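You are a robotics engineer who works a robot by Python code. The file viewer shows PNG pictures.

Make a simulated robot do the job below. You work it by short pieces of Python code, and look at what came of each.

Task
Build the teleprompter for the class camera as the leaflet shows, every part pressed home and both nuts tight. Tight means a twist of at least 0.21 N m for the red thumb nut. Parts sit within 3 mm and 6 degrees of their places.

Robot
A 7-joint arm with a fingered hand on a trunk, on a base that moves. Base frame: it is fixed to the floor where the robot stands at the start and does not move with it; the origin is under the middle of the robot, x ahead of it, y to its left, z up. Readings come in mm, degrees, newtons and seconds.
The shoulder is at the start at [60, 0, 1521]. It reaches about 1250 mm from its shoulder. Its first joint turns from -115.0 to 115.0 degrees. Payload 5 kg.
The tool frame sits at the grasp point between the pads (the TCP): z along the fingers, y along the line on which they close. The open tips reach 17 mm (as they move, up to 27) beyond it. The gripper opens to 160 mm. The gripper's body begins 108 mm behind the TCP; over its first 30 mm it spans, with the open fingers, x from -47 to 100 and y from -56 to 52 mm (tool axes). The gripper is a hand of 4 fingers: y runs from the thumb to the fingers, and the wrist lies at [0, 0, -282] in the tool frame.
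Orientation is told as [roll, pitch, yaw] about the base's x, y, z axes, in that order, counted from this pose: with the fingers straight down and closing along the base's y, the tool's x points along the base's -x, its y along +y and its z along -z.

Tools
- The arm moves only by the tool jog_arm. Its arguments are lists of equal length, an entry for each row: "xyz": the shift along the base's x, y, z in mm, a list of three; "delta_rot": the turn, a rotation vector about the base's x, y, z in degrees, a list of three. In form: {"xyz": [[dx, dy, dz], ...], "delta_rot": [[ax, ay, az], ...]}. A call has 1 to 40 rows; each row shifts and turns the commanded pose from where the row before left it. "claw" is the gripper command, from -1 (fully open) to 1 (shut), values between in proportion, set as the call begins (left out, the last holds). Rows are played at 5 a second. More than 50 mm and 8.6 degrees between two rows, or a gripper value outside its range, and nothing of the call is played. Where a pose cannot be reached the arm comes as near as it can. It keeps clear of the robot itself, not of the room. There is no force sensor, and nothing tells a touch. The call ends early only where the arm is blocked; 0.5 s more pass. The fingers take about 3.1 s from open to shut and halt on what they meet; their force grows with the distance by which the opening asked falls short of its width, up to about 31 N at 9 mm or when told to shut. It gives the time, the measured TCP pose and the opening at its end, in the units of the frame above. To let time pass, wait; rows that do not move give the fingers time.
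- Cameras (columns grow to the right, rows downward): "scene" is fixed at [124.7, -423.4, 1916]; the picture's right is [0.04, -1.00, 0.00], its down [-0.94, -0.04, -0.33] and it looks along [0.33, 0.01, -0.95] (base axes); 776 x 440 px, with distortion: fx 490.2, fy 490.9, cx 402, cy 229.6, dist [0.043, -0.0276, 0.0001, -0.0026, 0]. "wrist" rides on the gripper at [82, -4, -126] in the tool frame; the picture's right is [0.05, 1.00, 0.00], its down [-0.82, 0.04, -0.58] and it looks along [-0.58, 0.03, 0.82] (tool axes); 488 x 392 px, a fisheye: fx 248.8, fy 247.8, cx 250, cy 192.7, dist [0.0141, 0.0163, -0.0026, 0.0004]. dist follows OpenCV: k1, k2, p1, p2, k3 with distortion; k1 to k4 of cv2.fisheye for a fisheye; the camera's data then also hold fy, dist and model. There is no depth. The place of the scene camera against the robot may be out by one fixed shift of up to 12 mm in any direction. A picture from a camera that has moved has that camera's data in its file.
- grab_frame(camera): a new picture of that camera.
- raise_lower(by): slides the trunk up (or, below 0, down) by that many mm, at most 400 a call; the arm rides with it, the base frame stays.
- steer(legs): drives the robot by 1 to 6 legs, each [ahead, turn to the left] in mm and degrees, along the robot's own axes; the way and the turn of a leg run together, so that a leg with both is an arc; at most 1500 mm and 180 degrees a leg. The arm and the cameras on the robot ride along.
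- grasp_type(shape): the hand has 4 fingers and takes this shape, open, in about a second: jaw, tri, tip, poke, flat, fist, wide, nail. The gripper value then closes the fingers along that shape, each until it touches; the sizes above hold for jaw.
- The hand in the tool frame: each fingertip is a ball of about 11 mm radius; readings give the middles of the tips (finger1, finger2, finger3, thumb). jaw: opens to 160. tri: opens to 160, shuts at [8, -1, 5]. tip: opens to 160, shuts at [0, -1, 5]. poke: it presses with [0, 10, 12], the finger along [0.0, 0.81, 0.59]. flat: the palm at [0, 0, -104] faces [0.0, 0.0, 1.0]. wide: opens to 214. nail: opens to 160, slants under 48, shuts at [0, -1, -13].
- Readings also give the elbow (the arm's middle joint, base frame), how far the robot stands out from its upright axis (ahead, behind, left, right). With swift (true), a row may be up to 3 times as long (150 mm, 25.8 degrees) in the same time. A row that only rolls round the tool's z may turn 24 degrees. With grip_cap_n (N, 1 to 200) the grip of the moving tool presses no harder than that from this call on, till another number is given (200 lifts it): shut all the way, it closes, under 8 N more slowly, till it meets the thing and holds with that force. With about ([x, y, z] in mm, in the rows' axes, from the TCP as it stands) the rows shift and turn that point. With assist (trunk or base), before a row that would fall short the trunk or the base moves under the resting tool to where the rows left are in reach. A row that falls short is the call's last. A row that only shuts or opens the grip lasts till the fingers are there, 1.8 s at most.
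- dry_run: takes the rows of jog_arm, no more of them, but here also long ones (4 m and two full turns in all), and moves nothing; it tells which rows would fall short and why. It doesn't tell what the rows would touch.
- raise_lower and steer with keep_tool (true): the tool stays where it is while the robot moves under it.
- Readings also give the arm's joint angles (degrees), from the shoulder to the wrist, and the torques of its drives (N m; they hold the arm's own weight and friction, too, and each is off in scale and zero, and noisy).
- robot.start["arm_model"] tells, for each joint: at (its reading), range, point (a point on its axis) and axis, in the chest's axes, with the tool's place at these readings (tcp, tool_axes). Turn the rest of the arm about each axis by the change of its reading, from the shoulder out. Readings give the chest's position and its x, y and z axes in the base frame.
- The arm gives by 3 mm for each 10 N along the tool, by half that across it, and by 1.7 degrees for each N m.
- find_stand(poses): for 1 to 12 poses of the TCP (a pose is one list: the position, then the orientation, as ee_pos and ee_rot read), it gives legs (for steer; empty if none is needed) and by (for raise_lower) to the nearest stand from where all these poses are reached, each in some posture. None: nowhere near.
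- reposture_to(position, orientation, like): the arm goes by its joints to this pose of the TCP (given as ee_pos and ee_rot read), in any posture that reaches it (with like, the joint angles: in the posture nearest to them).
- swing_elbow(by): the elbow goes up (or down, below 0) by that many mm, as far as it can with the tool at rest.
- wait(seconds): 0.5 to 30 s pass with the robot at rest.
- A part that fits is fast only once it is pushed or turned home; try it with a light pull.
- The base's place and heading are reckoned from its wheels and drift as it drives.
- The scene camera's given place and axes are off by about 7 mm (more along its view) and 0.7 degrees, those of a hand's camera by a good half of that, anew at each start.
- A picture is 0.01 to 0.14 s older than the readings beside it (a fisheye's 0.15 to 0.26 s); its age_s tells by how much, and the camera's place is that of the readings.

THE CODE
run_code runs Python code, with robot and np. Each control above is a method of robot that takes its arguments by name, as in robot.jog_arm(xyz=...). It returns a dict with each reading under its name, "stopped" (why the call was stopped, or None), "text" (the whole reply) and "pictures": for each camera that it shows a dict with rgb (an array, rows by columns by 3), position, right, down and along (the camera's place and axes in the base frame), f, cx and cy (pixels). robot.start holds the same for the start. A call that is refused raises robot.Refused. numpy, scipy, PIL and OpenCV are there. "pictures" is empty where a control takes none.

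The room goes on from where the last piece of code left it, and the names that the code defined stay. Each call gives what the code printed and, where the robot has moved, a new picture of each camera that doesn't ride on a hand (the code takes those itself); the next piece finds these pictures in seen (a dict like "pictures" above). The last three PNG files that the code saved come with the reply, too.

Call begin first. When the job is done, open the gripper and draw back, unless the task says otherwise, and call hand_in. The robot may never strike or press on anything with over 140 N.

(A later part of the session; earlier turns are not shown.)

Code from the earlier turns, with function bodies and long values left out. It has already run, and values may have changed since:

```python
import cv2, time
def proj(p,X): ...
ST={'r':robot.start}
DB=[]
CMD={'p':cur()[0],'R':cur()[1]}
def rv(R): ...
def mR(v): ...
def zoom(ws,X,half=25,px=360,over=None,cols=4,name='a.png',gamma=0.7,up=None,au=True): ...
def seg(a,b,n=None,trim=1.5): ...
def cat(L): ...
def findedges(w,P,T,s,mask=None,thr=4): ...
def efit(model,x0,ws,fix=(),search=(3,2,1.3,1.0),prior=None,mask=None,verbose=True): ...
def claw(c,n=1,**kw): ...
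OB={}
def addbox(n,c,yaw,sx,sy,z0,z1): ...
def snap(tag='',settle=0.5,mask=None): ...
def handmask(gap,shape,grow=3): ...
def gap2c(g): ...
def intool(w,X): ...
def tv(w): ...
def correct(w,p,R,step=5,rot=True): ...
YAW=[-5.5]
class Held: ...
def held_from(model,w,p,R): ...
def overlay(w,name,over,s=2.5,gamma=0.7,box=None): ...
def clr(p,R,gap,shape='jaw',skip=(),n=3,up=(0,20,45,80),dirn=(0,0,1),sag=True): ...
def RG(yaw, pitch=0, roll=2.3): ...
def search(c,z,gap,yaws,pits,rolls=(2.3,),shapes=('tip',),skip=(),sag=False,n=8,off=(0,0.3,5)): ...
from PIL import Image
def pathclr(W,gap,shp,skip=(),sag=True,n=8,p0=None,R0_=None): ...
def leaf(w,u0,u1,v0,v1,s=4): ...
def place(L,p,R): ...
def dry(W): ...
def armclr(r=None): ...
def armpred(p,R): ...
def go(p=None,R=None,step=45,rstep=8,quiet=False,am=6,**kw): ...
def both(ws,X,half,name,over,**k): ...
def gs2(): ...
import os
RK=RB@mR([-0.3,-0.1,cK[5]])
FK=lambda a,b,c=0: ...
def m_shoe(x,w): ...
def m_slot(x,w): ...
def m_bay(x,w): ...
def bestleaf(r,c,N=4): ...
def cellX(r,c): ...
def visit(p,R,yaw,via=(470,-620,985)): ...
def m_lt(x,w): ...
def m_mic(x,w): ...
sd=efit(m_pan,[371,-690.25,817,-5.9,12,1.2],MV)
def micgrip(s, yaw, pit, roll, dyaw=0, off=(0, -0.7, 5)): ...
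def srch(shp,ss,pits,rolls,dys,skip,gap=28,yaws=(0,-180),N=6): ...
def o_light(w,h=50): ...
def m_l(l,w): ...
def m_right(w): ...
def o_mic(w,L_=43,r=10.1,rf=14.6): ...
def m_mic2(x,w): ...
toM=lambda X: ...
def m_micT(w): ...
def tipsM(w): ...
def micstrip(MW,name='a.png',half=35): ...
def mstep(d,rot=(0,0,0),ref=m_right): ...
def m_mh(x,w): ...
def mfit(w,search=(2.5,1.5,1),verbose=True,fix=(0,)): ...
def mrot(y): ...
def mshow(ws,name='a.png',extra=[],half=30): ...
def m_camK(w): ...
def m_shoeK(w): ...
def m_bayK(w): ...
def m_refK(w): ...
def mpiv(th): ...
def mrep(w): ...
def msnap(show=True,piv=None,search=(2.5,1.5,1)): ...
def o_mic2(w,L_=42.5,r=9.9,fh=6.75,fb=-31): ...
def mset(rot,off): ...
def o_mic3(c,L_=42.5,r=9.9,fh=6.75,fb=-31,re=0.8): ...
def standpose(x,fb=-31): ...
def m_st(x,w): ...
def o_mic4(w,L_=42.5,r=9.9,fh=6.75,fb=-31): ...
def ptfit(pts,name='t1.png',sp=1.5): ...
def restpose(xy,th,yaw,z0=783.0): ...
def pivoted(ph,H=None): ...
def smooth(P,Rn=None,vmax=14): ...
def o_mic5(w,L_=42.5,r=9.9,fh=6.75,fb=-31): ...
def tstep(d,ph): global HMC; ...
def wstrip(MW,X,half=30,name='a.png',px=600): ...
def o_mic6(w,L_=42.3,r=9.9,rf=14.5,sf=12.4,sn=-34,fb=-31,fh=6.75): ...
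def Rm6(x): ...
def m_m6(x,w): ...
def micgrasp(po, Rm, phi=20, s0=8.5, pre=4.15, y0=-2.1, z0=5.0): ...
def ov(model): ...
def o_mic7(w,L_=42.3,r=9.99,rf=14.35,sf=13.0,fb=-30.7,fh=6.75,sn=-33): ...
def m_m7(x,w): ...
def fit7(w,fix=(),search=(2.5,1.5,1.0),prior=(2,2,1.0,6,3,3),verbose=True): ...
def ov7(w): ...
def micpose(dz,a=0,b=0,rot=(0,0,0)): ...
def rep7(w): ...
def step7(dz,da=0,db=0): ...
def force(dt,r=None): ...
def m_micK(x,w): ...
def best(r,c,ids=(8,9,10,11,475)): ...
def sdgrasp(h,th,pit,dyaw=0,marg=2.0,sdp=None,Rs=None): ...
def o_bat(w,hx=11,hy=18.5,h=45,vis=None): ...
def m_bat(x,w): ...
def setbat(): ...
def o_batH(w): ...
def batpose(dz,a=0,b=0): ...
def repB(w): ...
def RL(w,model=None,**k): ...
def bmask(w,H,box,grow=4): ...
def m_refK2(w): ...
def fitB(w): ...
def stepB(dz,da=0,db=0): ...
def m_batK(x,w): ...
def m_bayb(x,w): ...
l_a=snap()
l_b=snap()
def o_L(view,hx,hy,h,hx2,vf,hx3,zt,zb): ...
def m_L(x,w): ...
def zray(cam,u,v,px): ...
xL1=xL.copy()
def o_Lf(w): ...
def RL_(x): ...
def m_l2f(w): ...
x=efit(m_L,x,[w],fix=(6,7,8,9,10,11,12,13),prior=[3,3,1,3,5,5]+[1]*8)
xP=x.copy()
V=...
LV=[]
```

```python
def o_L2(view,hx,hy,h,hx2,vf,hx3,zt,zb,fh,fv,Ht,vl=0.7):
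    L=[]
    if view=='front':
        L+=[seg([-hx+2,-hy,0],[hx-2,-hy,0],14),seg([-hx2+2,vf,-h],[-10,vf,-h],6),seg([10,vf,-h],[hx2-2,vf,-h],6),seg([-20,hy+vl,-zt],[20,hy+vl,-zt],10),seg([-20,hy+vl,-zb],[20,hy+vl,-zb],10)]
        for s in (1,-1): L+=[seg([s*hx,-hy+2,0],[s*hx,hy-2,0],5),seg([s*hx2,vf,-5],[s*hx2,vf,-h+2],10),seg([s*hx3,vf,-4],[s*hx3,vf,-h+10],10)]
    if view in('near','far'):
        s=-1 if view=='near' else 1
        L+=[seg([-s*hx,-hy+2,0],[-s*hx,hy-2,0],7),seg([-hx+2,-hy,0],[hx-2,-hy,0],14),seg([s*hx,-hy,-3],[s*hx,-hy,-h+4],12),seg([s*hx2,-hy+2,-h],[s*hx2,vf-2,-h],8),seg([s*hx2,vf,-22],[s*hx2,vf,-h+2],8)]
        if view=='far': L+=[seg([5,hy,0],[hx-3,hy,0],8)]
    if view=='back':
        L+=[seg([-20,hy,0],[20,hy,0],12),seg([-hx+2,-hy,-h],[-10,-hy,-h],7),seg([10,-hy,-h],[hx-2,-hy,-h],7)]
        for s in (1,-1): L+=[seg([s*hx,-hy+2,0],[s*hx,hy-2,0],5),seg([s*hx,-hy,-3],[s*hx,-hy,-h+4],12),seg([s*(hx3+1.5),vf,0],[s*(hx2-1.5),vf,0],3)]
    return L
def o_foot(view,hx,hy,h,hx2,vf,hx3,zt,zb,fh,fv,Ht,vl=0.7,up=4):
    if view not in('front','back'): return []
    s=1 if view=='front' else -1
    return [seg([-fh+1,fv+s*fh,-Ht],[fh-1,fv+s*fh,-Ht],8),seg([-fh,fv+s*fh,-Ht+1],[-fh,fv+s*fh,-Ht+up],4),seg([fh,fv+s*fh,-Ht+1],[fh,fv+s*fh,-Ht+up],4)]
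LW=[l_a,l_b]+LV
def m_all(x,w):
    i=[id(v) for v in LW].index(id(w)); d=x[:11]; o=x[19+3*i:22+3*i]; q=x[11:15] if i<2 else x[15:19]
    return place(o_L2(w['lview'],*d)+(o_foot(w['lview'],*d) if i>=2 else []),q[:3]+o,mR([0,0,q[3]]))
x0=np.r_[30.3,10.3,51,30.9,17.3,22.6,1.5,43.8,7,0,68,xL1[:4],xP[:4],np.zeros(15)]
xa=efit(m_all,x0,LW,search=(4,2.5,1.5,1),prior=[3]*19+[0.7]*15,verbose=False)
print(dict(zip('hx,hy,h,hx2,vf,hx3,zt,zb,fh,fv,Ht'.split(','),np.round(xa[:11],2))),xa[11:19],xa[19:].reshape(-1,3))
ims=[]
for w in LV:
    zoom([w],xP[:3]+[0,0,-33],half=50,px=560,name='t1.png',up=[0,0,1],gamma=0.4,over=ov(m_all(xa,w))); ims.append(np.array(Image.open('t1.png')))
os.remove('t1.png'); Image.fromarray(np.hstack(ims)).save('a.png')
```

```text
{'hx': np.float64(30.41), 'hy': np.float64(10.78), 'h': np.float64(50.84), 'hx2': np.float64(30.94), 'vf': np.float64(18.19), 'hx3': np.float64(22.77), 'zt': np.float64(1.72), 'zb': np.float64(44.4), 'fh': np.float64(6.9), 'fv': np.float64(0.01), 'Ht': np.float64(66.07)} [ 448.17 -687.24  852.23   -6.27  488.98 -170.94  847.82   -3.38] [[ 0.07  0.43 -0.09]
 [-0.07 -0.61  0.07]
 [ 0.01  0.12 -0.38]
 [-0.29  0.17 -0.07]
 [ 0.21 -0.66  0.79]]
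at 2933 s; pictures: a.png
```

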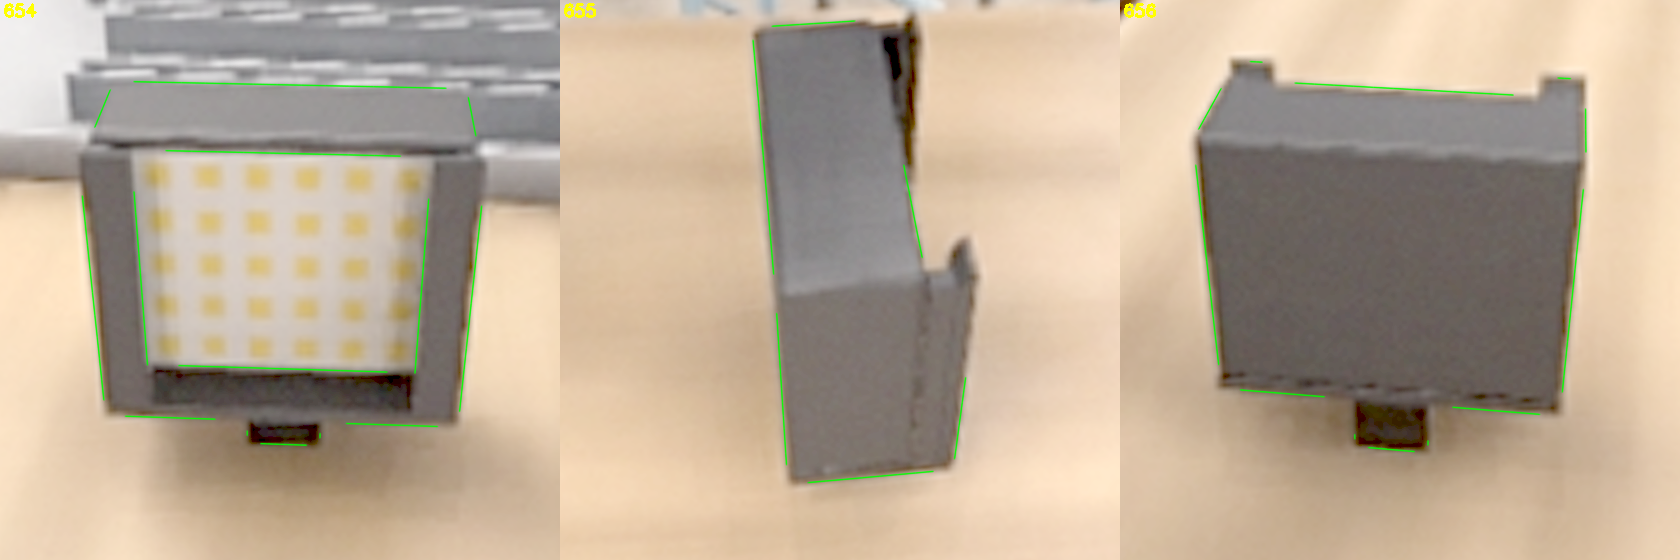

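```python
LD=xa[:11].copy(); xP=xa[15:19].copy()
for dep in (5,7):
    print('dep',dep); search(sd[:2],sd[2]-dep,32,(-96.4,83.6),(-30,-20,-10,0,10,20,30),rolls=(2.6,),shapes=('tip',),skip=('sd',),sag=True,n=6,off=(0,-1.1,5))
print('at slot')
for yaw in (90,-90):
  for pit in (-25,-15,-8,0,8,15,25):
    R=RK@RG(yaw,pit,2.6); p=FK(0,-28,32-14-6)-R@[0,-1.1,5]
    print(yaw,pit,clr(p,R,32,'tip',n=3,up=(0,10,20,30),sag=True),armpred(p+[0,0,30],R))
```

```text
dep 5
(7.7, 'tip', 83.6, 30, 2.6, [(7.7, 'shold'), (10.3, 'rim2'), (14.7, 'table')])
(7.6, 'tip', 83.6, 0, 2.6, [(7.6, 'shold'), (9.2, 'light2r2'), (10.3, 'rim2')])
(7.6, 'tip', 83.6, 10, 2.6, [(7.6, 'shold'), (10.3, 'rim2'), (14.2, 'light2r2')])
(7.6, 'tip', 83.6, 20, 2.6, [(7.6, 'shold'), (10.3, 'rim2'), (15.0, 'table')])
(2.8, 'tip', 83.6, -10, 2.6, [(2.8, 'light2r2'), (7.6, 'shold'), (9.2, 'light2')])
(-7.8, 'tip', -96.4, -30, 2.6, [(-7.8, 'light2r1'), (-2.8, 'light2'), (0.2, 'light1h')])
dep 7
(6.2, 'tip', 83.6, 0, 2.6, [(6.2, 'shold'), (8.8, 'rim2'), (9.2, 'light2r2')])
(6.2, 'tip', 83.6, 10, 2.6, [(6.2, 'shold'), (8.8, 'rim2'), (13.0, 'table')])
(6.2, 'tip', 83.6, 20, 2.6, [(6.2, 'shold'), (8.8, 'rim2'), (13.0, 'table')])
(6.2, 'tip', 83.6, 30, 2.6, [(6.2, 'shold'), (8.8, 'rim2'), (13.1, 'table')])
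(2.8, 'tip', 83.6, -10, 2.6, [(2.8, 'light2r2'), (6.2, 'shold'), (8.8, 'rim2')])
(-7.8, 'tip', -96.4, -30, 2.6, [(-7.8, 'light2r1'), (-2.8, 'light2'), (-0.0, 'light1h')])
at slot
90 -25 [(-0.2, 'camB'), (11.1, 'micB'), (13.0, 'batB')] (72.9, 'shelf')
90 -15 [(-0.2, 'camB'), (11.1, 'micB'), (13.0, 'batB')] (64.8, 'shelf')
90 -8 [(-0.2, 'camB'), (11.1, 'micB'), (12.9, 'batB')] (62.0, 'shelf')
90 0 [(-0.2, 'camB'), (11.2, 'micB'), (12.9, 'batB')] (61.5, 'shelf')
90 8 [(-0.2, 'camB'), (11.2, 'micB'), (12.9, 'batB')] (64.4, 'shelf')
90 15 [(-0.2, 'camB'), (11.2, 'micB'), (12.9, 'batB')] (69.6, 'shelf')
90 25 [(-0.2, 'camB'), (11.2, 'micB'), (12.9, 'batB')] (80.1, 'shelf')
-90 -25 [(-0.3, 'camB'), (11.2, 'micB'), (12.9, 'batB')] (92.0, 'shelf')
-90 -15 [(-0.3, 'camB'), (11.2, 'micB'), (12.9, 'batB')] (81.4, 'shelf')
-90 -8 [(-0.3, 'camB'), (11.2, 'micB'), (12.9, 'batB')] (76.6, 'shelf')
-90 0 [(-0.3, 'camB'), (11.1, 'micB'), (12.9, 'batB')] (73.9, 'shelf')
-90 8 [(-0.3, 'camB'), (11.1, 'micB'), (12.9, 'batB')] (74.0, 'shelf')
-90 15 [(-0.3, 'camB'), (11.1, 'micB'), (13.0, 'batB')] (76.6, 'shelf')
-90 25 [(-0.3, 'camB'), (11.1, 'micB'), (13.0, 'batB')] (84.1, 'shelf')
at 2933 s; pictures: none, as the robot has not moved
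```

```python
PIT=5
Rg=RG(sd[3]+90,PIT,2.6); pg=sd[:3]+[0,0,-6]-Rg@[0,-1.1,5]
Rs=RK@RG(90,PIT,2.6); ps=FK(0,-28,32-12-6)-Rs@[0,-1.1,5]
W=[(np.array([490,-260,940.]),RG(-270,-10,0)),(np.array([400,-600,930.]),Rg),(pg+[0,5,60],Rg),(pg,Rg),(pg+[0,0,60],Rg),(np.array([450,-560,960.]),Rg),(np.array([700,-250,970.]),Rs),(ps+[0,0,30],Rs),(ps,Rs)]
print(pathclr(W,32,'tip',skip=('sd',)),dry(W))
```

```text
[(36.1, 'parked'), (95.3, 'ghold'), (27.9, 'light2r2'), (6.9, 'shold'), (12.3, 'light2r2'), (40.8, 'light2r2'), (71.5, 'batB'), (11.5, 'micB'), (1.8, 'camB')] every row is in reach
fingertips at the last pose, as now bent (base frame): [[621.0, -180.0, 946.0], [665.0, -155.0, 920.0], [627.0, -121.0, 938.0], [829.0, -165.0, 915.0]]
at 2933 s; pictures: scene
```

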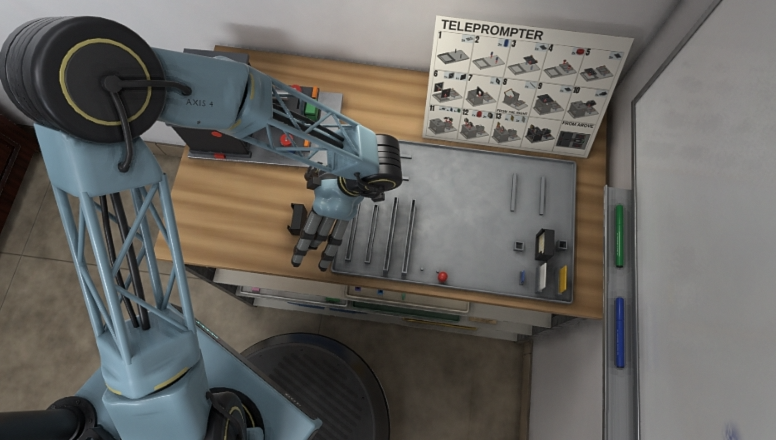

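```python
go(CMD['p']+[0,0,40],step=20,quiet=True)
go(*W[0],step=25,quiet=True); claw(gap2c(36),4); go(*W[1],step=35,quiet=True); go(pg+[0,5,45],Rg,step=20,quiet=True); YAW[0]=-276
print(ST['r']['joint angles'],ST['r']['elbow'],armclr())
s1=snap()
def o_sd(w,hx=12.1,hy=1.0,dn=17,full=False):
    c=w['position']; s=1 if c[1]>0 else -1
    L=[seg([-hx+1.5,-s*hy,0],[hx-1.5,-s*hy,0],12)]
    for a in (1,-1): L.append(seg([a*hx,s*hy,-2],[a*hx,s*hy,-dn],10))
    if full: L.append(seg([-hx+1.5,s*hy,-32],[hx-1.5,s*hy,-32],12))
    return L
def m_sd(x,w): R=mR([0,0,x[3]])@mR([x[4],x[5],0]); return place(o_sd({'position':R.T@(w['position']-x[:3])},x[6]),x[:3],R)
xs=np.r_[sd[:4],0,0,12.1]
x=efit(m_sd,xs,[s1],fix=(2,4,5),search=(4,2.5,1.5,1))
both([s1],sd[:3]+[0,0,-12],30,'a.png',ov(m_sd(x,s1)),up=[0,0,1]); os.remove('t1.png'); os.remove('t2.png')
overlay(s1,'b.png',[],s=2)
```

```text
[-16.8, 55.3, -54.8, 106.1, 55.2, 46.8, 86.2] [430.4, -280.2, 1405.3] (166.4, 'rwall')
[ 370.93 -691.31  817.27    0.84    0.      0.     11.48] mad 0.13 n 32 sd [0.08 0.12 1.04 0.08]
at 2944 s; pictures: scene, a.png, b.png
```

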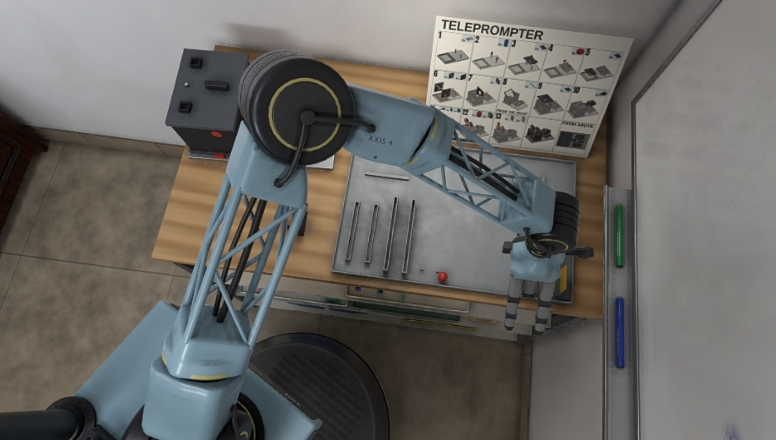

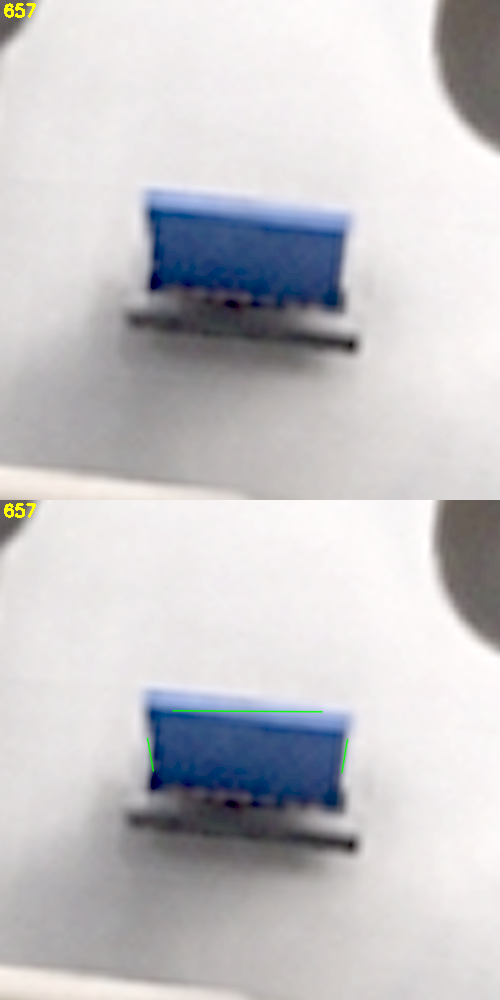

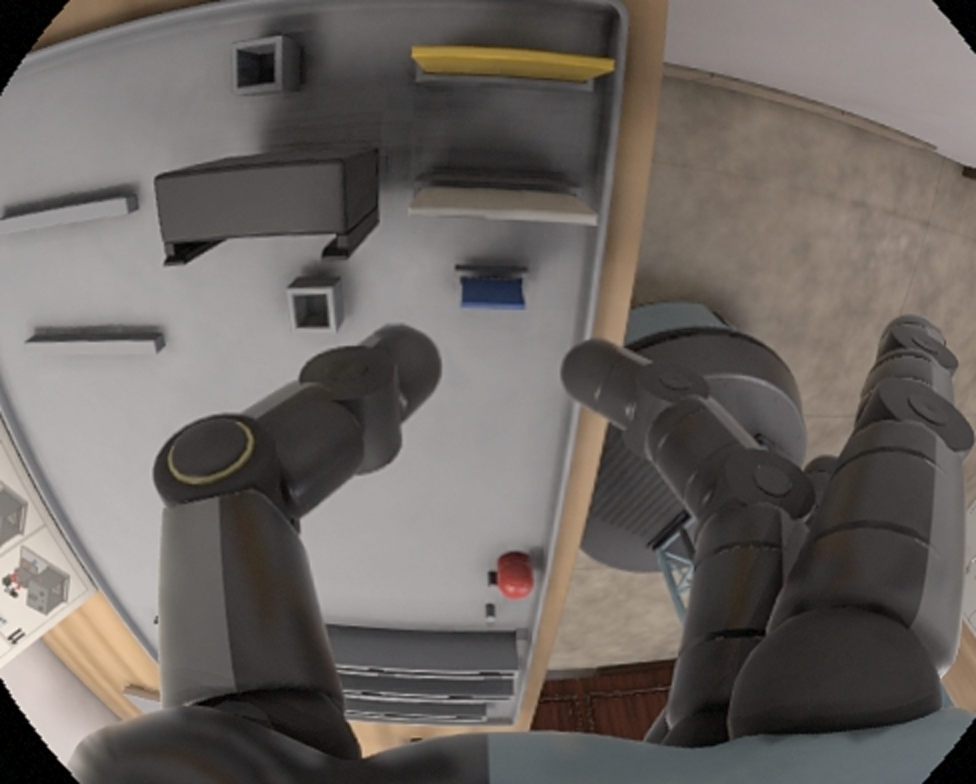

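```python
def o_sd(w,hx=12.0,hy=1.1,dn=17,full=False):
    c=w['position']; s=1 if c[1]>0 else -1
    L=[seg([-hx+1.5,-s*hy,0],[hx-1.5,-s*hy,0],12),seg([-hx+1.5,s*hy,0],[hx-1.5,s*hy,0],12)]
    for a in (1,-1): L.append(seg([a*hx,s*hy,-2],[a*hx,s*hy,-dn],10))
    if full: L.append(seg([-hx+1.5,s*hy,-32],[hx-1.5,s*hy,-32],12))
    return L
def m_sd(x,w): R=mR([0,0,x[3]])@mR([x[4],x[5],0]); return place(o_sd({'position':R.T@(w['position']-x[:3])},x[6],x[7]),x[:3],R)
def fitsd(w,x0):
    best=None
    for dy in (-2,-1,0,1,2):
        x=efit(m_sd,x0+[0,dy,0,0,0,0,0,0],[w],fix=(2,3,4,5,6,7),search=(1.5,1,0.8),verbose=False)
        P,T=cat(m_sd(x,w)); e=findedges(w,P,T,0.6); r=((proj(w,P)-e[0])*e[1]).sum(1); sc=(e[2]*np.exp(-(r/0.35)**2)).sum()
        if best is None or sc>best[0]: best=(sc,x)
    x=efit(m_sd,best[1],[w],fix=(2,4,5),search=(1,0.8)); return x
xs=np.r_[sd[:4],0,0,12.0,1.15]
x=fitsd(s1,xs)
pg=x[:3]+[0,0,-6]-Rg@[0,-1.1,5]
correct(s1,pg+[0,0,18],Rg,step=10); claw(gap2c(32),2); s2=snap(); x2=fitsd(s2,np.r_[x[:3],xs[3:]])
pg=x2[:3]+[0,0,-6]-Rg@[0,-1.1,5]
correct(s2,pg,Rg,step=5); s3=snap(); x3=fitsd(s3,np.r_[x2[:3],xs[3:]])
print(intool(s3,x3[:3]+[0,0,-6]),s3['tips'].ravel())
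ims=[]
for w,xx_ in ((s1,x),(s2,x2),(s3,x3)):
    zoom([w],sd[:3]+[0,0,-10],half=30,px=560,name='t1.png',up=[0,0,1],gamma=0.6,over=ov(m_sd(xx_,w))); ims.append(np.array(Image.open('t1.png')))
os.remove('t1.png'); Image.fromarray(np.hstack(ims)).save('a.png')
```

```text
[ 370.83 -690.    817.27   -7.6     0.      0.     11.77    1.05] mad 0.08 n 42 sd [0.06 0.08 0.73 0.07 0.08]
[ 370.54 -689.82  817.27   -7.81    0.      0.     11.92    0.86] mad 0.06 n 41 sd [0.06 0.08 0.71 0.06 0.08]
[ 356.93 -579.75  817.27   -5.05    0.      0.     55.7  -109.25] mad 0.05 n 25 sd [ 16.03 129.34   0.17  52.21 127.52]
[-106.34   26.79   -4.35] [ 29.2 125.3 -14.9   0.8  27.1   5.6 -29.5 124.4 -15.4  -0.2 -28.8   4. ]
at 2949 s; pictures: scene, a.png
```

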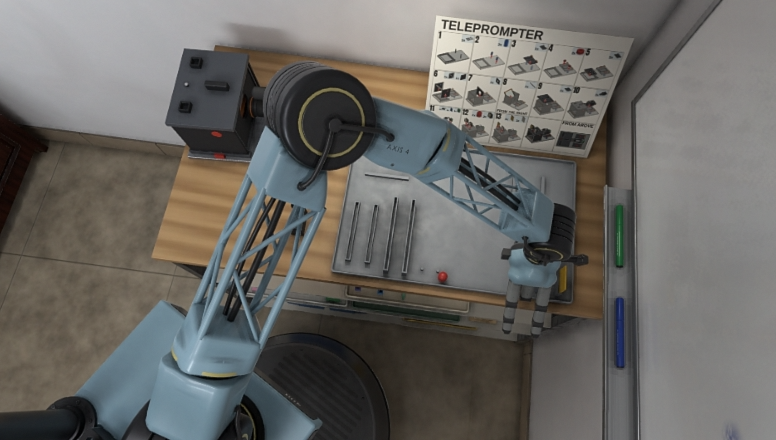

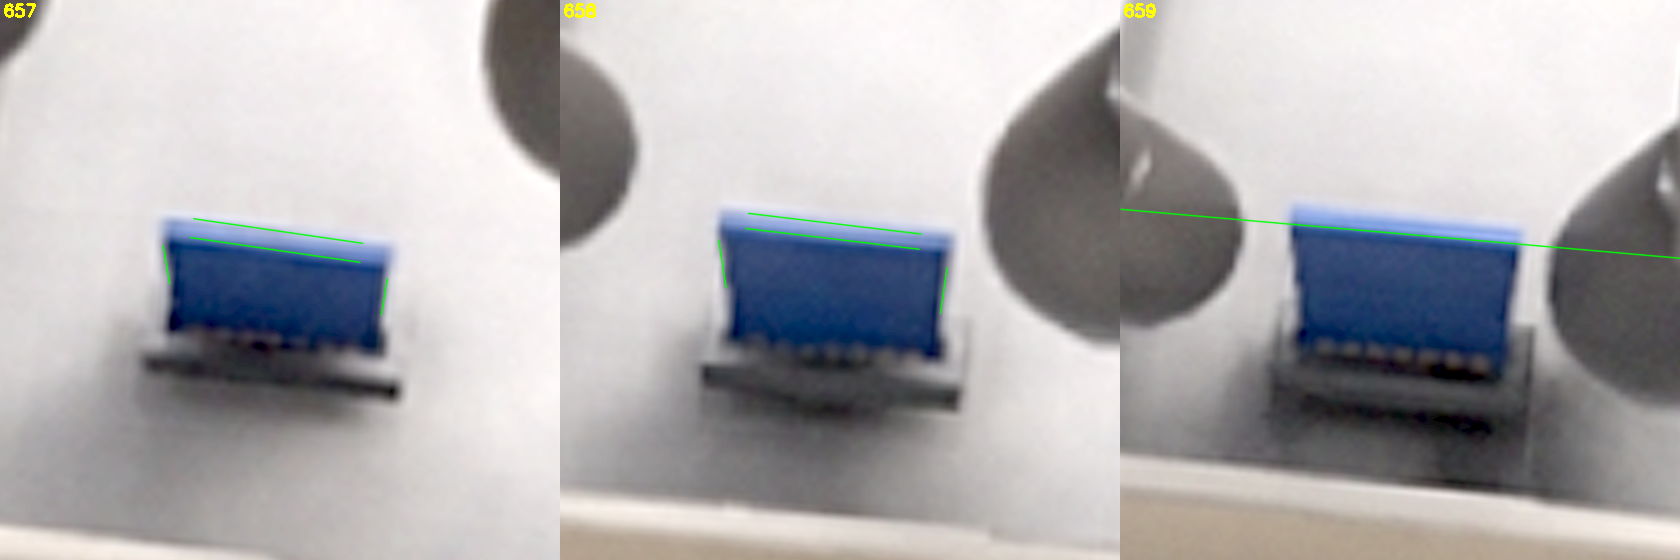

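```python
def fitsd(w,x0,grow=-6):
    best=None; mk=handmask(w['gap'],w['shape'],grow)
    for dy in (-2,-1,0,1,2):
        x=efit(m_sd,x0+[0,dy,0,0,0,0,0,0],[w],fix=(2,3,4,5,6,7),search=(1.5,1,0.8),verbose=False,mask=mk,prior=[3]*8)
        P,T=cat(m_sd(x,w)); e=findedges(w,P,T,0.6,mk); r=((proj(w,P)-e[0])*e[1]).sum(1); sc=(e[2]*np.exp(-(r/0.35)**2)).sum()
        if best is None or sc>best[0]: best=(sc,x)
    x=efit(m_sd,best[1],[w],fix=(2,4,5,6,7),search=(1,0.8),mask=mk,prior=[3]*8); return x
xs=np.r_[x2[:3],-6.8,0,0,11.9,1.0]
x3=fitsd(s3,xs); print(intool(s3,x3[:3]+[0,0,-6]),s3['tips'].ravel())
both([s3],sd[:3]+[0,0,-10],28,'a.png',ov(m_sd(x3,s3)),up=[0,0,1]); os.remove('t1.png'); os.remove('t2.png')
Image.fromarray(np.hstack([leaf(DB[i],-175,-125,62,112,s=14) for i in (8,9)])).save('b.png')
```

```text
[ 371.37 -691.68  817.27   -5.27    0.      0.     11.9     1.  ] mad 0.06 n 28 sd [0.08 0.06 0.6 ]
[ 2.88 -0.47  3.67] [ 29.2 125.3 -14.9   0.8  27.1   5.6 -29.5 124.4 -15.4  -0.2 -28.8   4. ]
at 2949 s; pictures: a.png, b.png
```

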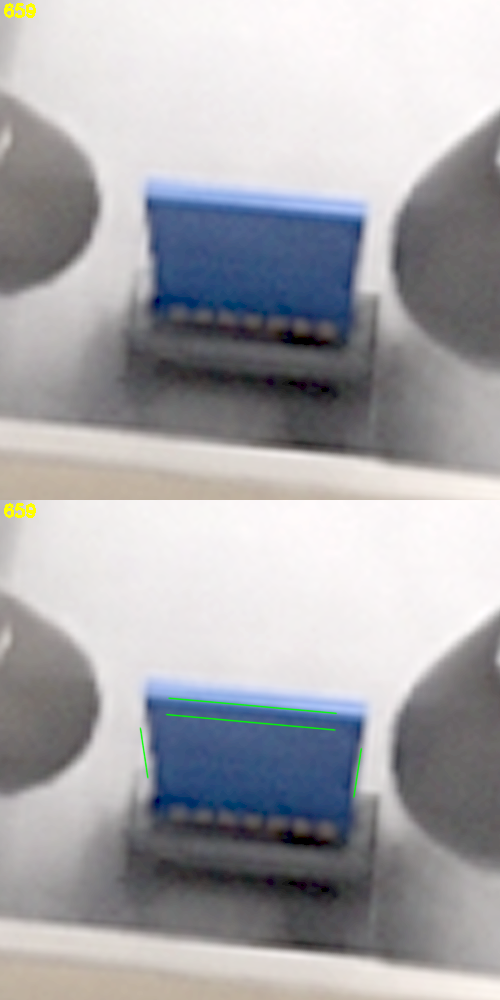

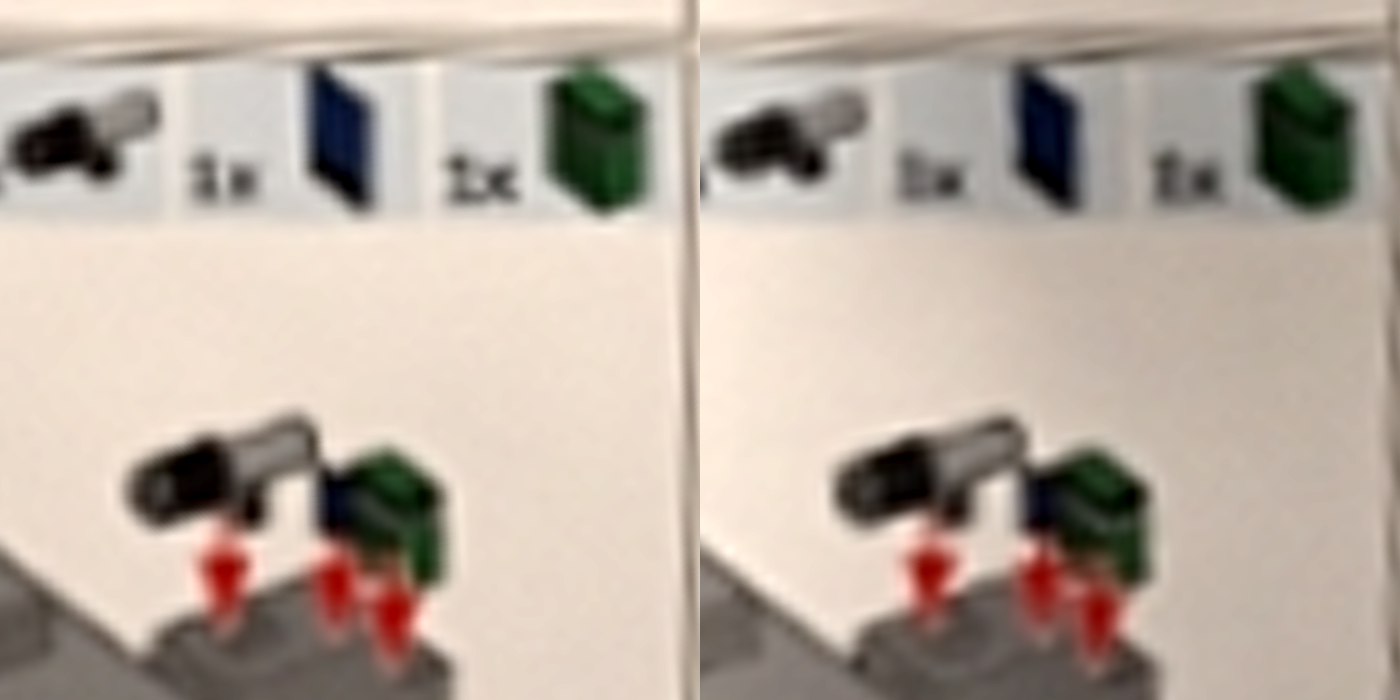

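```python
cands=[]
for i,v in enumerate(DB if isinstance(DB,list) else DB.values()):
    try:
        d=v['position']-sd[:3]
        if np.linalg.norm(d)<260 and d[1]>40:
            uv=proj(v,sd[:3]+[0,0,-18]); m=v.get('mask')
            if 10<uv[0]<478 and 10<uv[1]<350: cands.append((round(float(np.degrees(np.arctan2(d[1],d[2])))),round(float(np.linalg.norm(d))),v['id']))
    except Exception as e: pass
print(sorted(cands,reverse=True)[:30])
ids=[c[2] for c in sorted(cands,key=lambda c:-np.sin(np.radians(c[0]))/c[1])[:8]]
zoom([DB[i] for i in ids],sd[:3]+[0,0,-14],half=24,px=400,name='a.png',up=[0,0,1],gamma=0.55)
```

```text
[(41, 228, 633), (30, 236, 434), (30, 193, 638), (30, 190, 637), (30, 189, 636), (30, 189, 635), (29, 198, 640), (29, 194, 639), (29, 171, 33), (28, 204, 642), (28, 202, 641), (27, 208, 643), (27, 206, 634), (24, 225, 644), (24, 196, 32), (20, 230, 34), (20, 220, 31)]
at 2949 s; pictures: a.png
```

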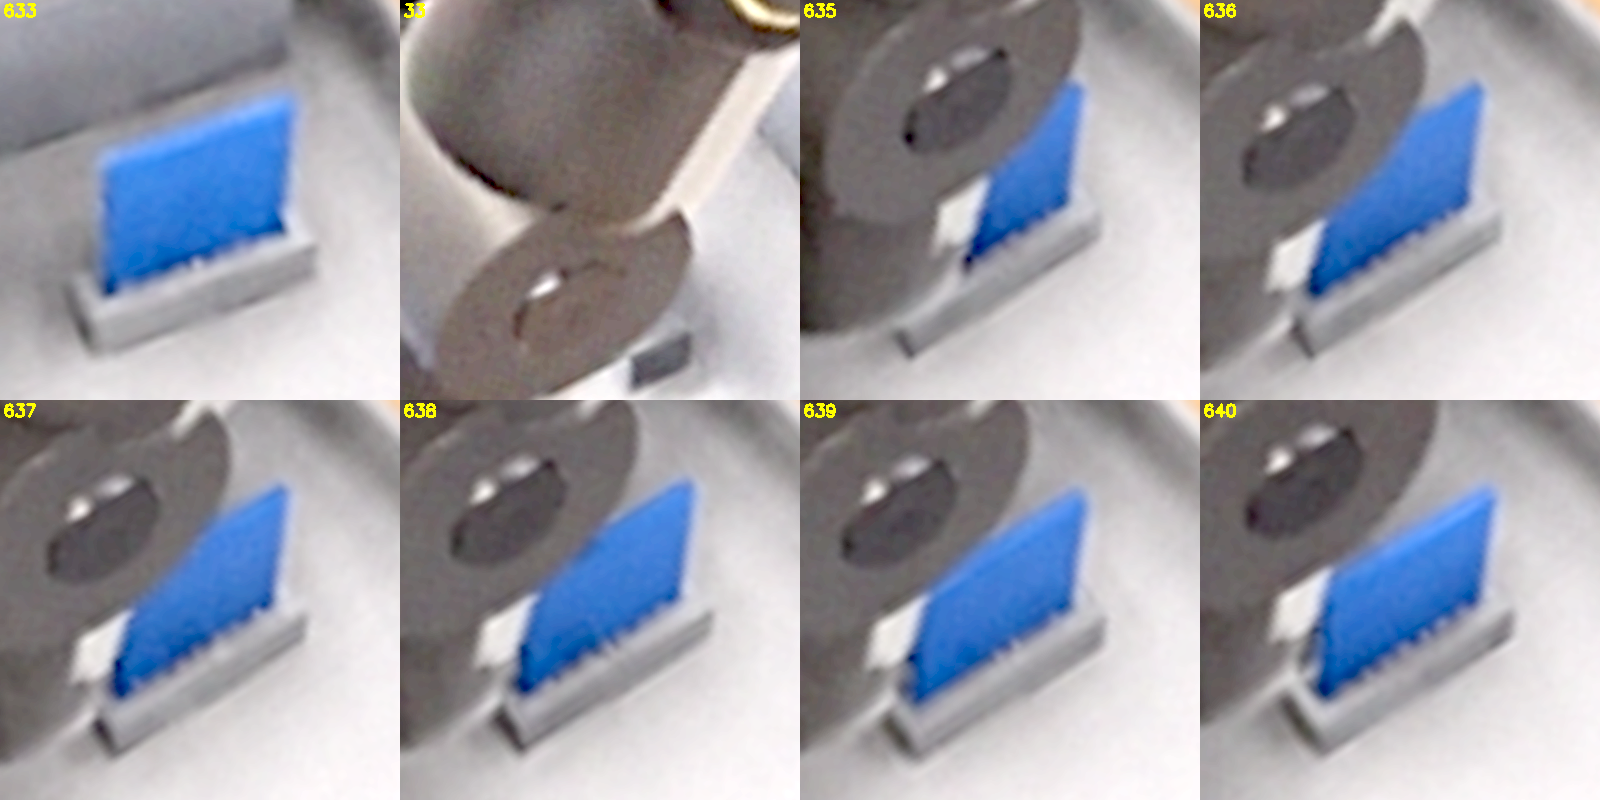

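```python
print([k for k in s3.keys()])
def chan(w,f,grow=-8):
    v={k:w[k] for k in w if k not in('f32','fimg','_f','img')}
    a=w['rgb'].astype(np.float32); g=np.clip(f(a),0,255); v['rgb']=np.repeat(g[...,None],3,2).astype(np.uint8); v['mask']=handmask(w['gap'],w['shape'],grow); return v
blue=lambda a:(a[...,2]-a[...,0])/(a.sum(2)+30)*400+40
v=chan(s3,blue); zoom([v,s3],sd[:3]+[0,0,-10],half=28,px=500,name='a.png',up=[0,0,1],gamma=1)
```

```text
['position', 'right', 'down', 'along', 'f', 'cx', 'cy', 'fy', 'dist', 'model', 'age_s', 'rgb', 'ee_pos', 'ee_R', 'tag', 'q', 'id', 'tips', 'chest', 'cmd_p', 'cmd_R', 'gap', 'shape', 'tq', 'tp', 'tR', 'raw', 'mask', 'fi']
at 2949 s; pictures: a.png
```

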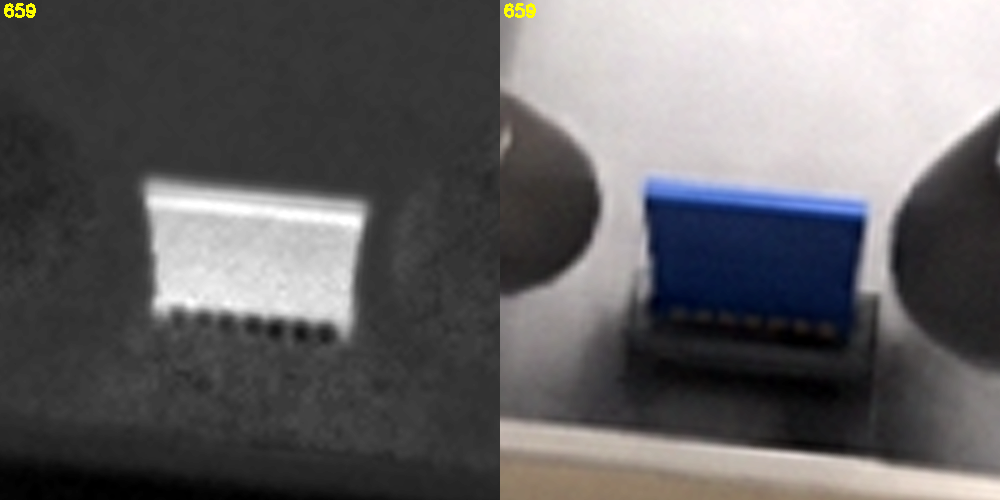

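```python
def chan(w,f,grow=-8):
    v={k:w[k] for k in w if k!='fi'}
    a=w['rgb'].astype(np.float32); g=np.clip(f(a),0,255); v['rgb']=np.repeat(g[...,None],3,2).astype(np.uint8); v['fi']=cv2.GaussianBlur(np.repeat(g[...,None],3,2).astype(np.float32),(0,0),0.5); v['mask']=handmask(w['gap'],w['shape'],grow); return v
def o_sd(w,hx=12.0,hy=1.05,dn=21,full=False,top=2):
    c=w['position']; s=1 if c[1]>0 else -1
    L=[seg([-hx+1.5,-s*hy,0],[hx-1.5,-s*hy,0],12)]
    for a in (1,-1): L.append(seg([a*hx,s*hy,-top],[a*hx,s*hy,-dn],12))
    if full: L.append(seg([-hx+1.5,s*hy,-32],[hx-1.5,s*hy,-32],12))
    return L
for w in (s1,s2,s3):
    v=chan(w,blue); x3=efit(m_sd,np.r_[x2[:3],-6.6,0,0,12,1.05],[v],fix=(2,4,5,7),search=(3,2,1.2,1),prior=[3]*8)
print(intool(s3,x3[:3]+[0,0,-6]),rv(s3['tR'].T@mR([0,0,x3[3]-sd[3]])@Rg))
both([s3],sd[:3]+[0,0,-10],28,'a.png',ov(m_sd(x3,s3)),up=[0,0,1]); os.remove('t1.png'); os.remove('t2.png')
```

```text
[ 370.81 -690.29  817.27   -8.57    0.      0.     11.39    1.05] mad 0.13 n 40 sd [0.07 0.1  1.   0.08]
[ 370.72 -690.13  817.27   -6.87    0.      0.     11.45    1.05] mad 0.10 n 40 sd [0.06 0.07 0.75 0.06]
[ 371.74 -690.12  817.27   -5.29    0.      0.     11.46    1.05] mad 0.12 n 40 sd [0.05 0.07 0.75 0.06]
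[ 1.29 -0.66  3.53] [-0.15  0.27 -1.14]
at 2949 s; pictures: a.png
```

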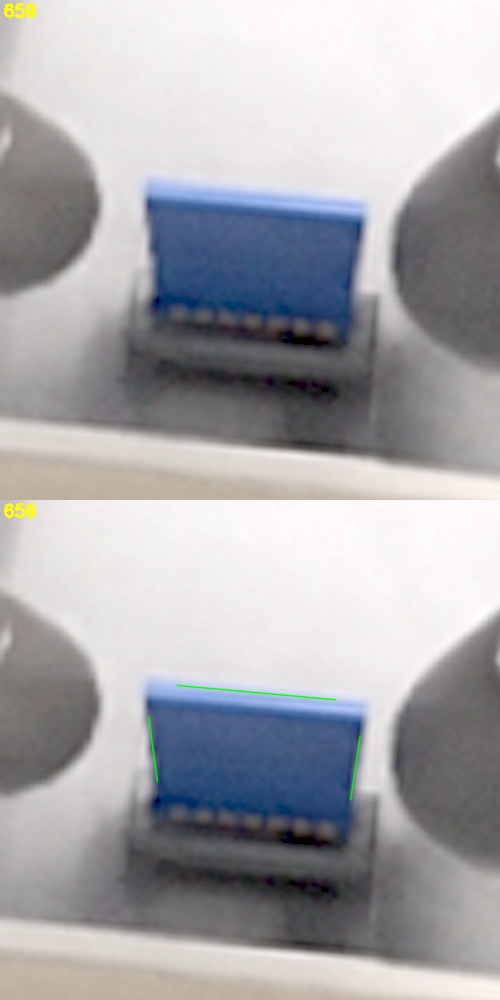

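```python
def sph(c,r,w,a0=0,a1=360,n=24):
    d=np.array(c)-w['position']; D=np.linalg.norm(d); d/=D; e1=np.cross(d,w['tR'][:,0]) ; e1/=np.linalg.norm(e1); e2=np.cross(d,e1)
    t=np.radians(np.linspace(a0,a1,n)); cc=np.array(c)-d*r*r/D; rr=r*np.sqrt(1-r*r/D/D)
    P=cc+rr*(np.cos(t)[:,None]*e1+np.sin(t)[:,None]*e2); T=-np.sin(t)[:,None]*e1+np.cos(t)[:,None]*e2; return P,T
def m_tips(x,w): 
    F=w['tp']+w['tR']@[x[0],x[1],6]; T=w['tp']+w['tR']@[x[2],x[3],4]
    return [sph(F,x[4],w,100,215,16),sph(T,x[5],w,-35,80,16)]
for w in (s2,s3): xt=efit(m_tips,[0,27,0,-28.8,11,12],[w],mask=False,search=(3,2,1))
zoom([s3],sd[:3]+[0,0,-6],half=42,px=900,name='a.png',up=[0,0,1],gamma=0.5,over=ov(m_tips(xt,s3))+[np.array([s3['tp']+s3['tR']@[xt[0],xt[1],6],s3['tp']+s3['tR']@[xt[2],xt[3],4]])])
```

```text
[  0.48  26.82  -0.03 -29.37   9.85  13.52] mad 0.11 n 30 sd [0.17 0.36 0.22 0.87 0.31 0.8 ]
[  0.5   26.81   0.05 -29.36   9.87  13.52] mad 0.11 n 30 sd [0.18 0.35 0.21 0.68 0.31 0.62]
at 2949 s; pictures: a.png
```

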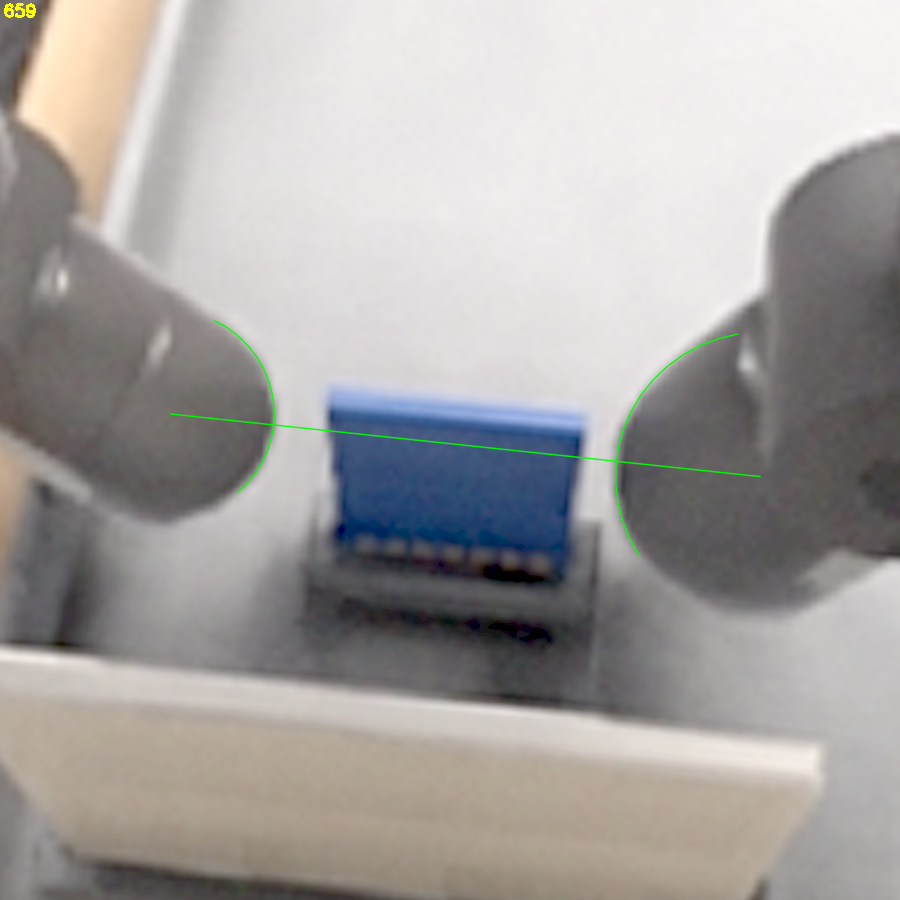

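```python
go(CMD['p']+s3['tR']@[0.2,-1.1,-0.7],step=2,quiet=True); robot.wait(seconds=0.5)
claw(1,1,grip_cap_n=4); claw(1,2); claw(1,2,grip_cap_n=8); s4=snap(); print(s4['gap'],s4['tips'].ravel())
x4=efit(m_sd,np.r_[x3[:3],-6,0,0,11.45,1.05],[chan(s4,blue)],fix=(2,4,5,6,7),search=(3,2,1.2,1),prior=[3]*8)
go(CMD['p']+[0,0,4],step=2,quiet=True); s5=snap(); robot.wait(seconds=4); s6=snap()
zoom([s4,s5,s6],sd[:3]+[0,0,-8],half=30,px=560,name='a.png',up=[0,0,1],gamma=0.5)
```

```text
18.9 [ 29.3  94.9   3.8   0.2  19.7   7.  -30.8  95.1   5.2  -0.1 -21.6   4.4]
[ 370.14 -689.24  817.27   -5.05    0.      0.     11.45    1.05] mad 0.02 n 25 sd [0.1  0.06 0.63]
at 2958 s; pictures: scene, a.png
```

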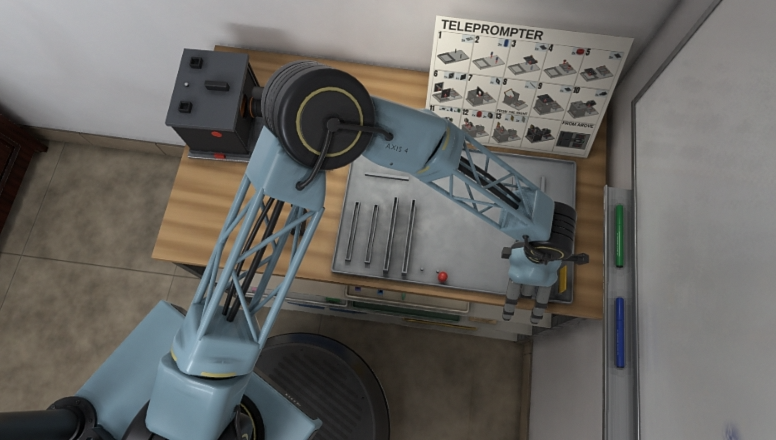

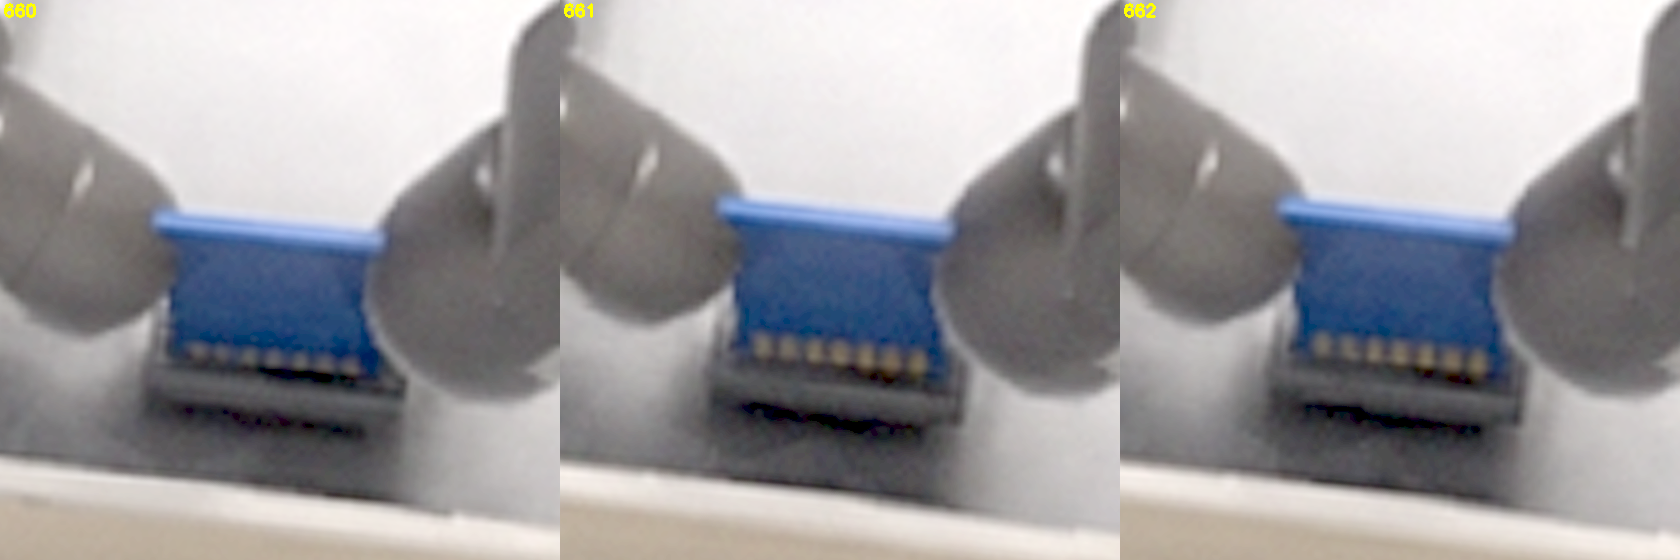

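```python
HS=held_from(lambda w:o_sd(w,11.45,1.05,30,True,top=17),s4,x4[:3]+mR([0,0,-6])@[0,0.5,0],mR([0,0,-6.0])); HS.R0=HS.R.copy()
go(CMD['p']+[0,0,10],step=2.5,quiet=True); go(CMD['p']+[0,4,45],step=8,quiet=True); go(CMD['p']+[30,70,10],step=12,quiet=True); s7=snap()
SDL=[32.0]
def o_sdH(w,L=None,full=True):
    L=L or SDL[0]; hx=11.5; hy=0.6
    out=[seg([-7,hy,0],[7,hy,0],12)]+[seg([a*hx,-1.05,-19],[a*hx,-1.05,-L+1.5],8) for a in (1,-1)]
    return out
def o_sdE(w,L=None):
    L=L or SDL[0]; return [seg([-10.5,-1.05,-L],[10.5,-1.05,-L],14)]
zoom([s7],s7['tp']+s7['tR']@[0,0,14],half=28,px=700,name='t1.png',up=[0,0,1],gamma=0.5,over=HS.over(s7)); a=np.array(Image.open('t1.png'))
zoom([s7],s7['tp']+s7['tR']@[0,0,14],half=28,px=700,name='t1.png',up=[0,0,1],gamma=0.5); Image.fromarray(np.hstack([np.array(Image.open('t1.png')),a])).save('a.png'); os.remove('t1.png')
print(HS.p,s7['tips'].ravel())
```

```text
[ 0.54  1.58 -1.06] [ 30.1  94.3   5.1   0.2  19.7   7.  -30.8  95.1   5.2  -0.1 -21.6   4.4]
at 2964 s; pictures: scene, a.png
```

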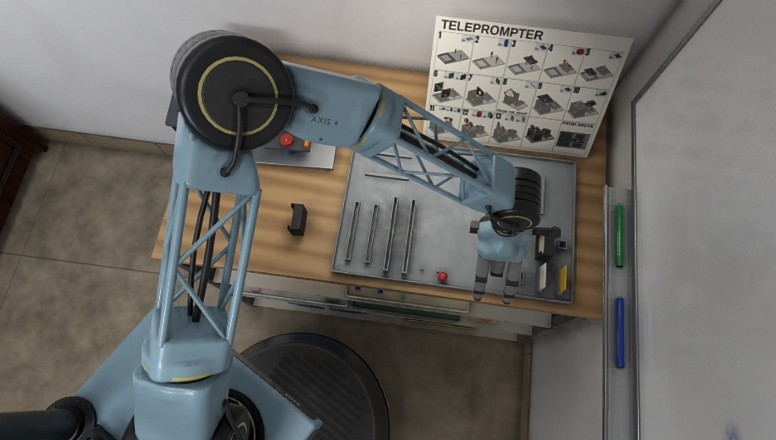

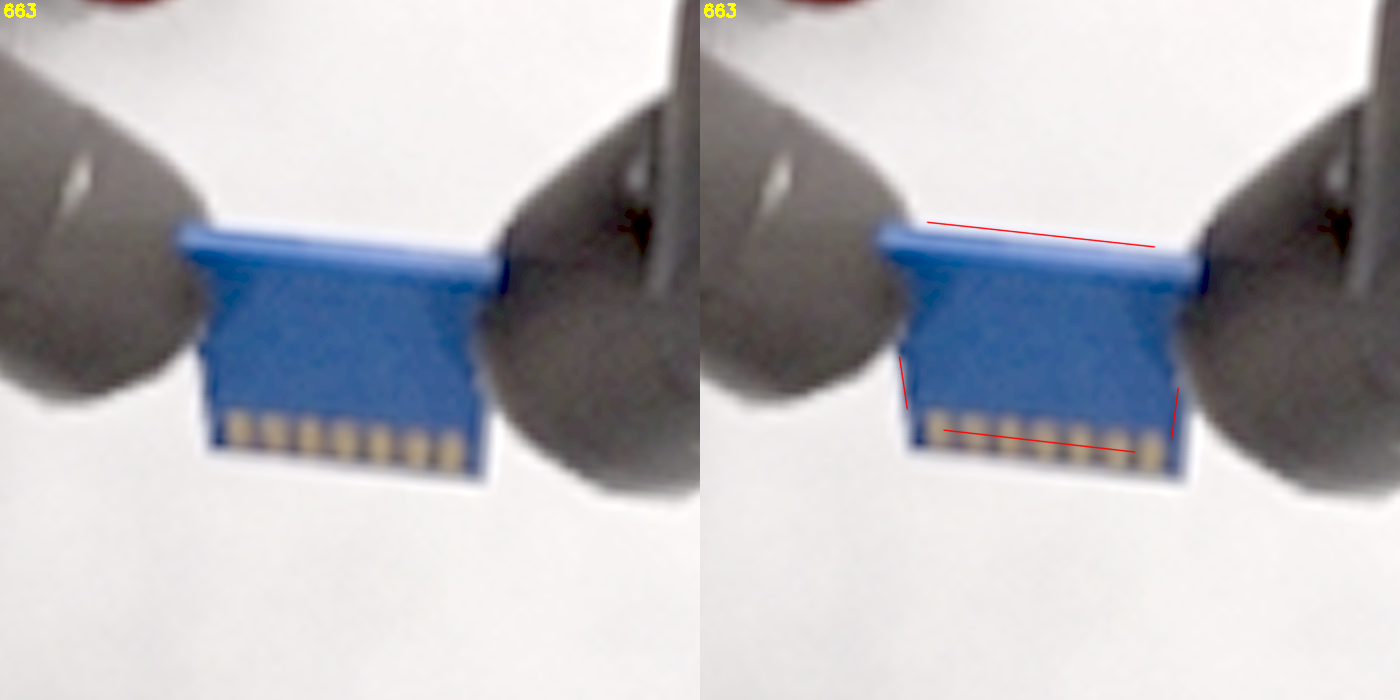

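```python
def o_sdH(w): 
    return [seg([-7,1.05,0],[7,1.05,0],12),seg([-10.5,-1.05,-32],[10.5,-1.05,-32],14)]+[seg([a*12,-1.05,-21],[a*12,-1.05,-30.5],7) for a in (1,-1)]
HS=Held(o_sdH,HS.p,HS.R); HS.R0=HS.R.copy()
PINT=np.array([0.27,0.5,5.3])
def fitS(w,search=(4,2.5,1.5,1),img=None,verbose=True):
    t=tv(w); t['mask']=False
    if img is not None: t['fi']=chan(w,img)['fi']
    # card plane kept through the pinch line
    q=HS.R.T@(PINT-HS.p); q[1]=0
    def pose(x): R=HS.R@mR(x[3:]); return PINT-R@(q+x[:3]),R
    def mod(x,w_): p,R=pose(x); return place(o_sdH(w_),p,R)
    x=efit(mod,np.zeros(6),[t],fix=(1,),search=search,prior=(2,1,2,5,3,3),verbose=False,mask=False); HS.p,HS.R=pose(x)
    if verbose: print('d',x,'pinch in card',HS.R.T@(PINT-HS.p),'rot since grasp',rv(HS.R0.T@HS.R),'bottom',HS.p+HS.R@[0,0,-32])
fitS(s7); fitS(s7); robot.wait(seconds=4); s8=snap(); fitS(s8)
both([s8],s8['tp']+s8['tR']@[0,0,14],28,'a.png',HS.over(s8),up=[0,0,1]); os.remove('t1.png'); os.remove('t2.png')
```

```text
d [-0.69  0.    0.99 -3.86 -0.5  -0.83] pinch in card [ 0.13  0.   -5.41] rot since grasp [-3.86 -0.5  -0.83] bottom [-0.09 -0.7  31.86]
d [-0.03  0.    0.    0.   -0.02 -0.14] pinch in card [ 0.09  0.   -5.41] rot since grasp [-3.86 -0.52 -0.97] bottom [-0.09 -0.74 31.86]
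d [-0.08  0.   -0.01  0.01  0.32  0.26] pinch in card [ 0.01  0.   -5.41] rot since grasp [-3.85 -0.19 -0.72] bottom [-0.09 -0.67 31.86]
at 2968 s; pictures: scene, a.png
```

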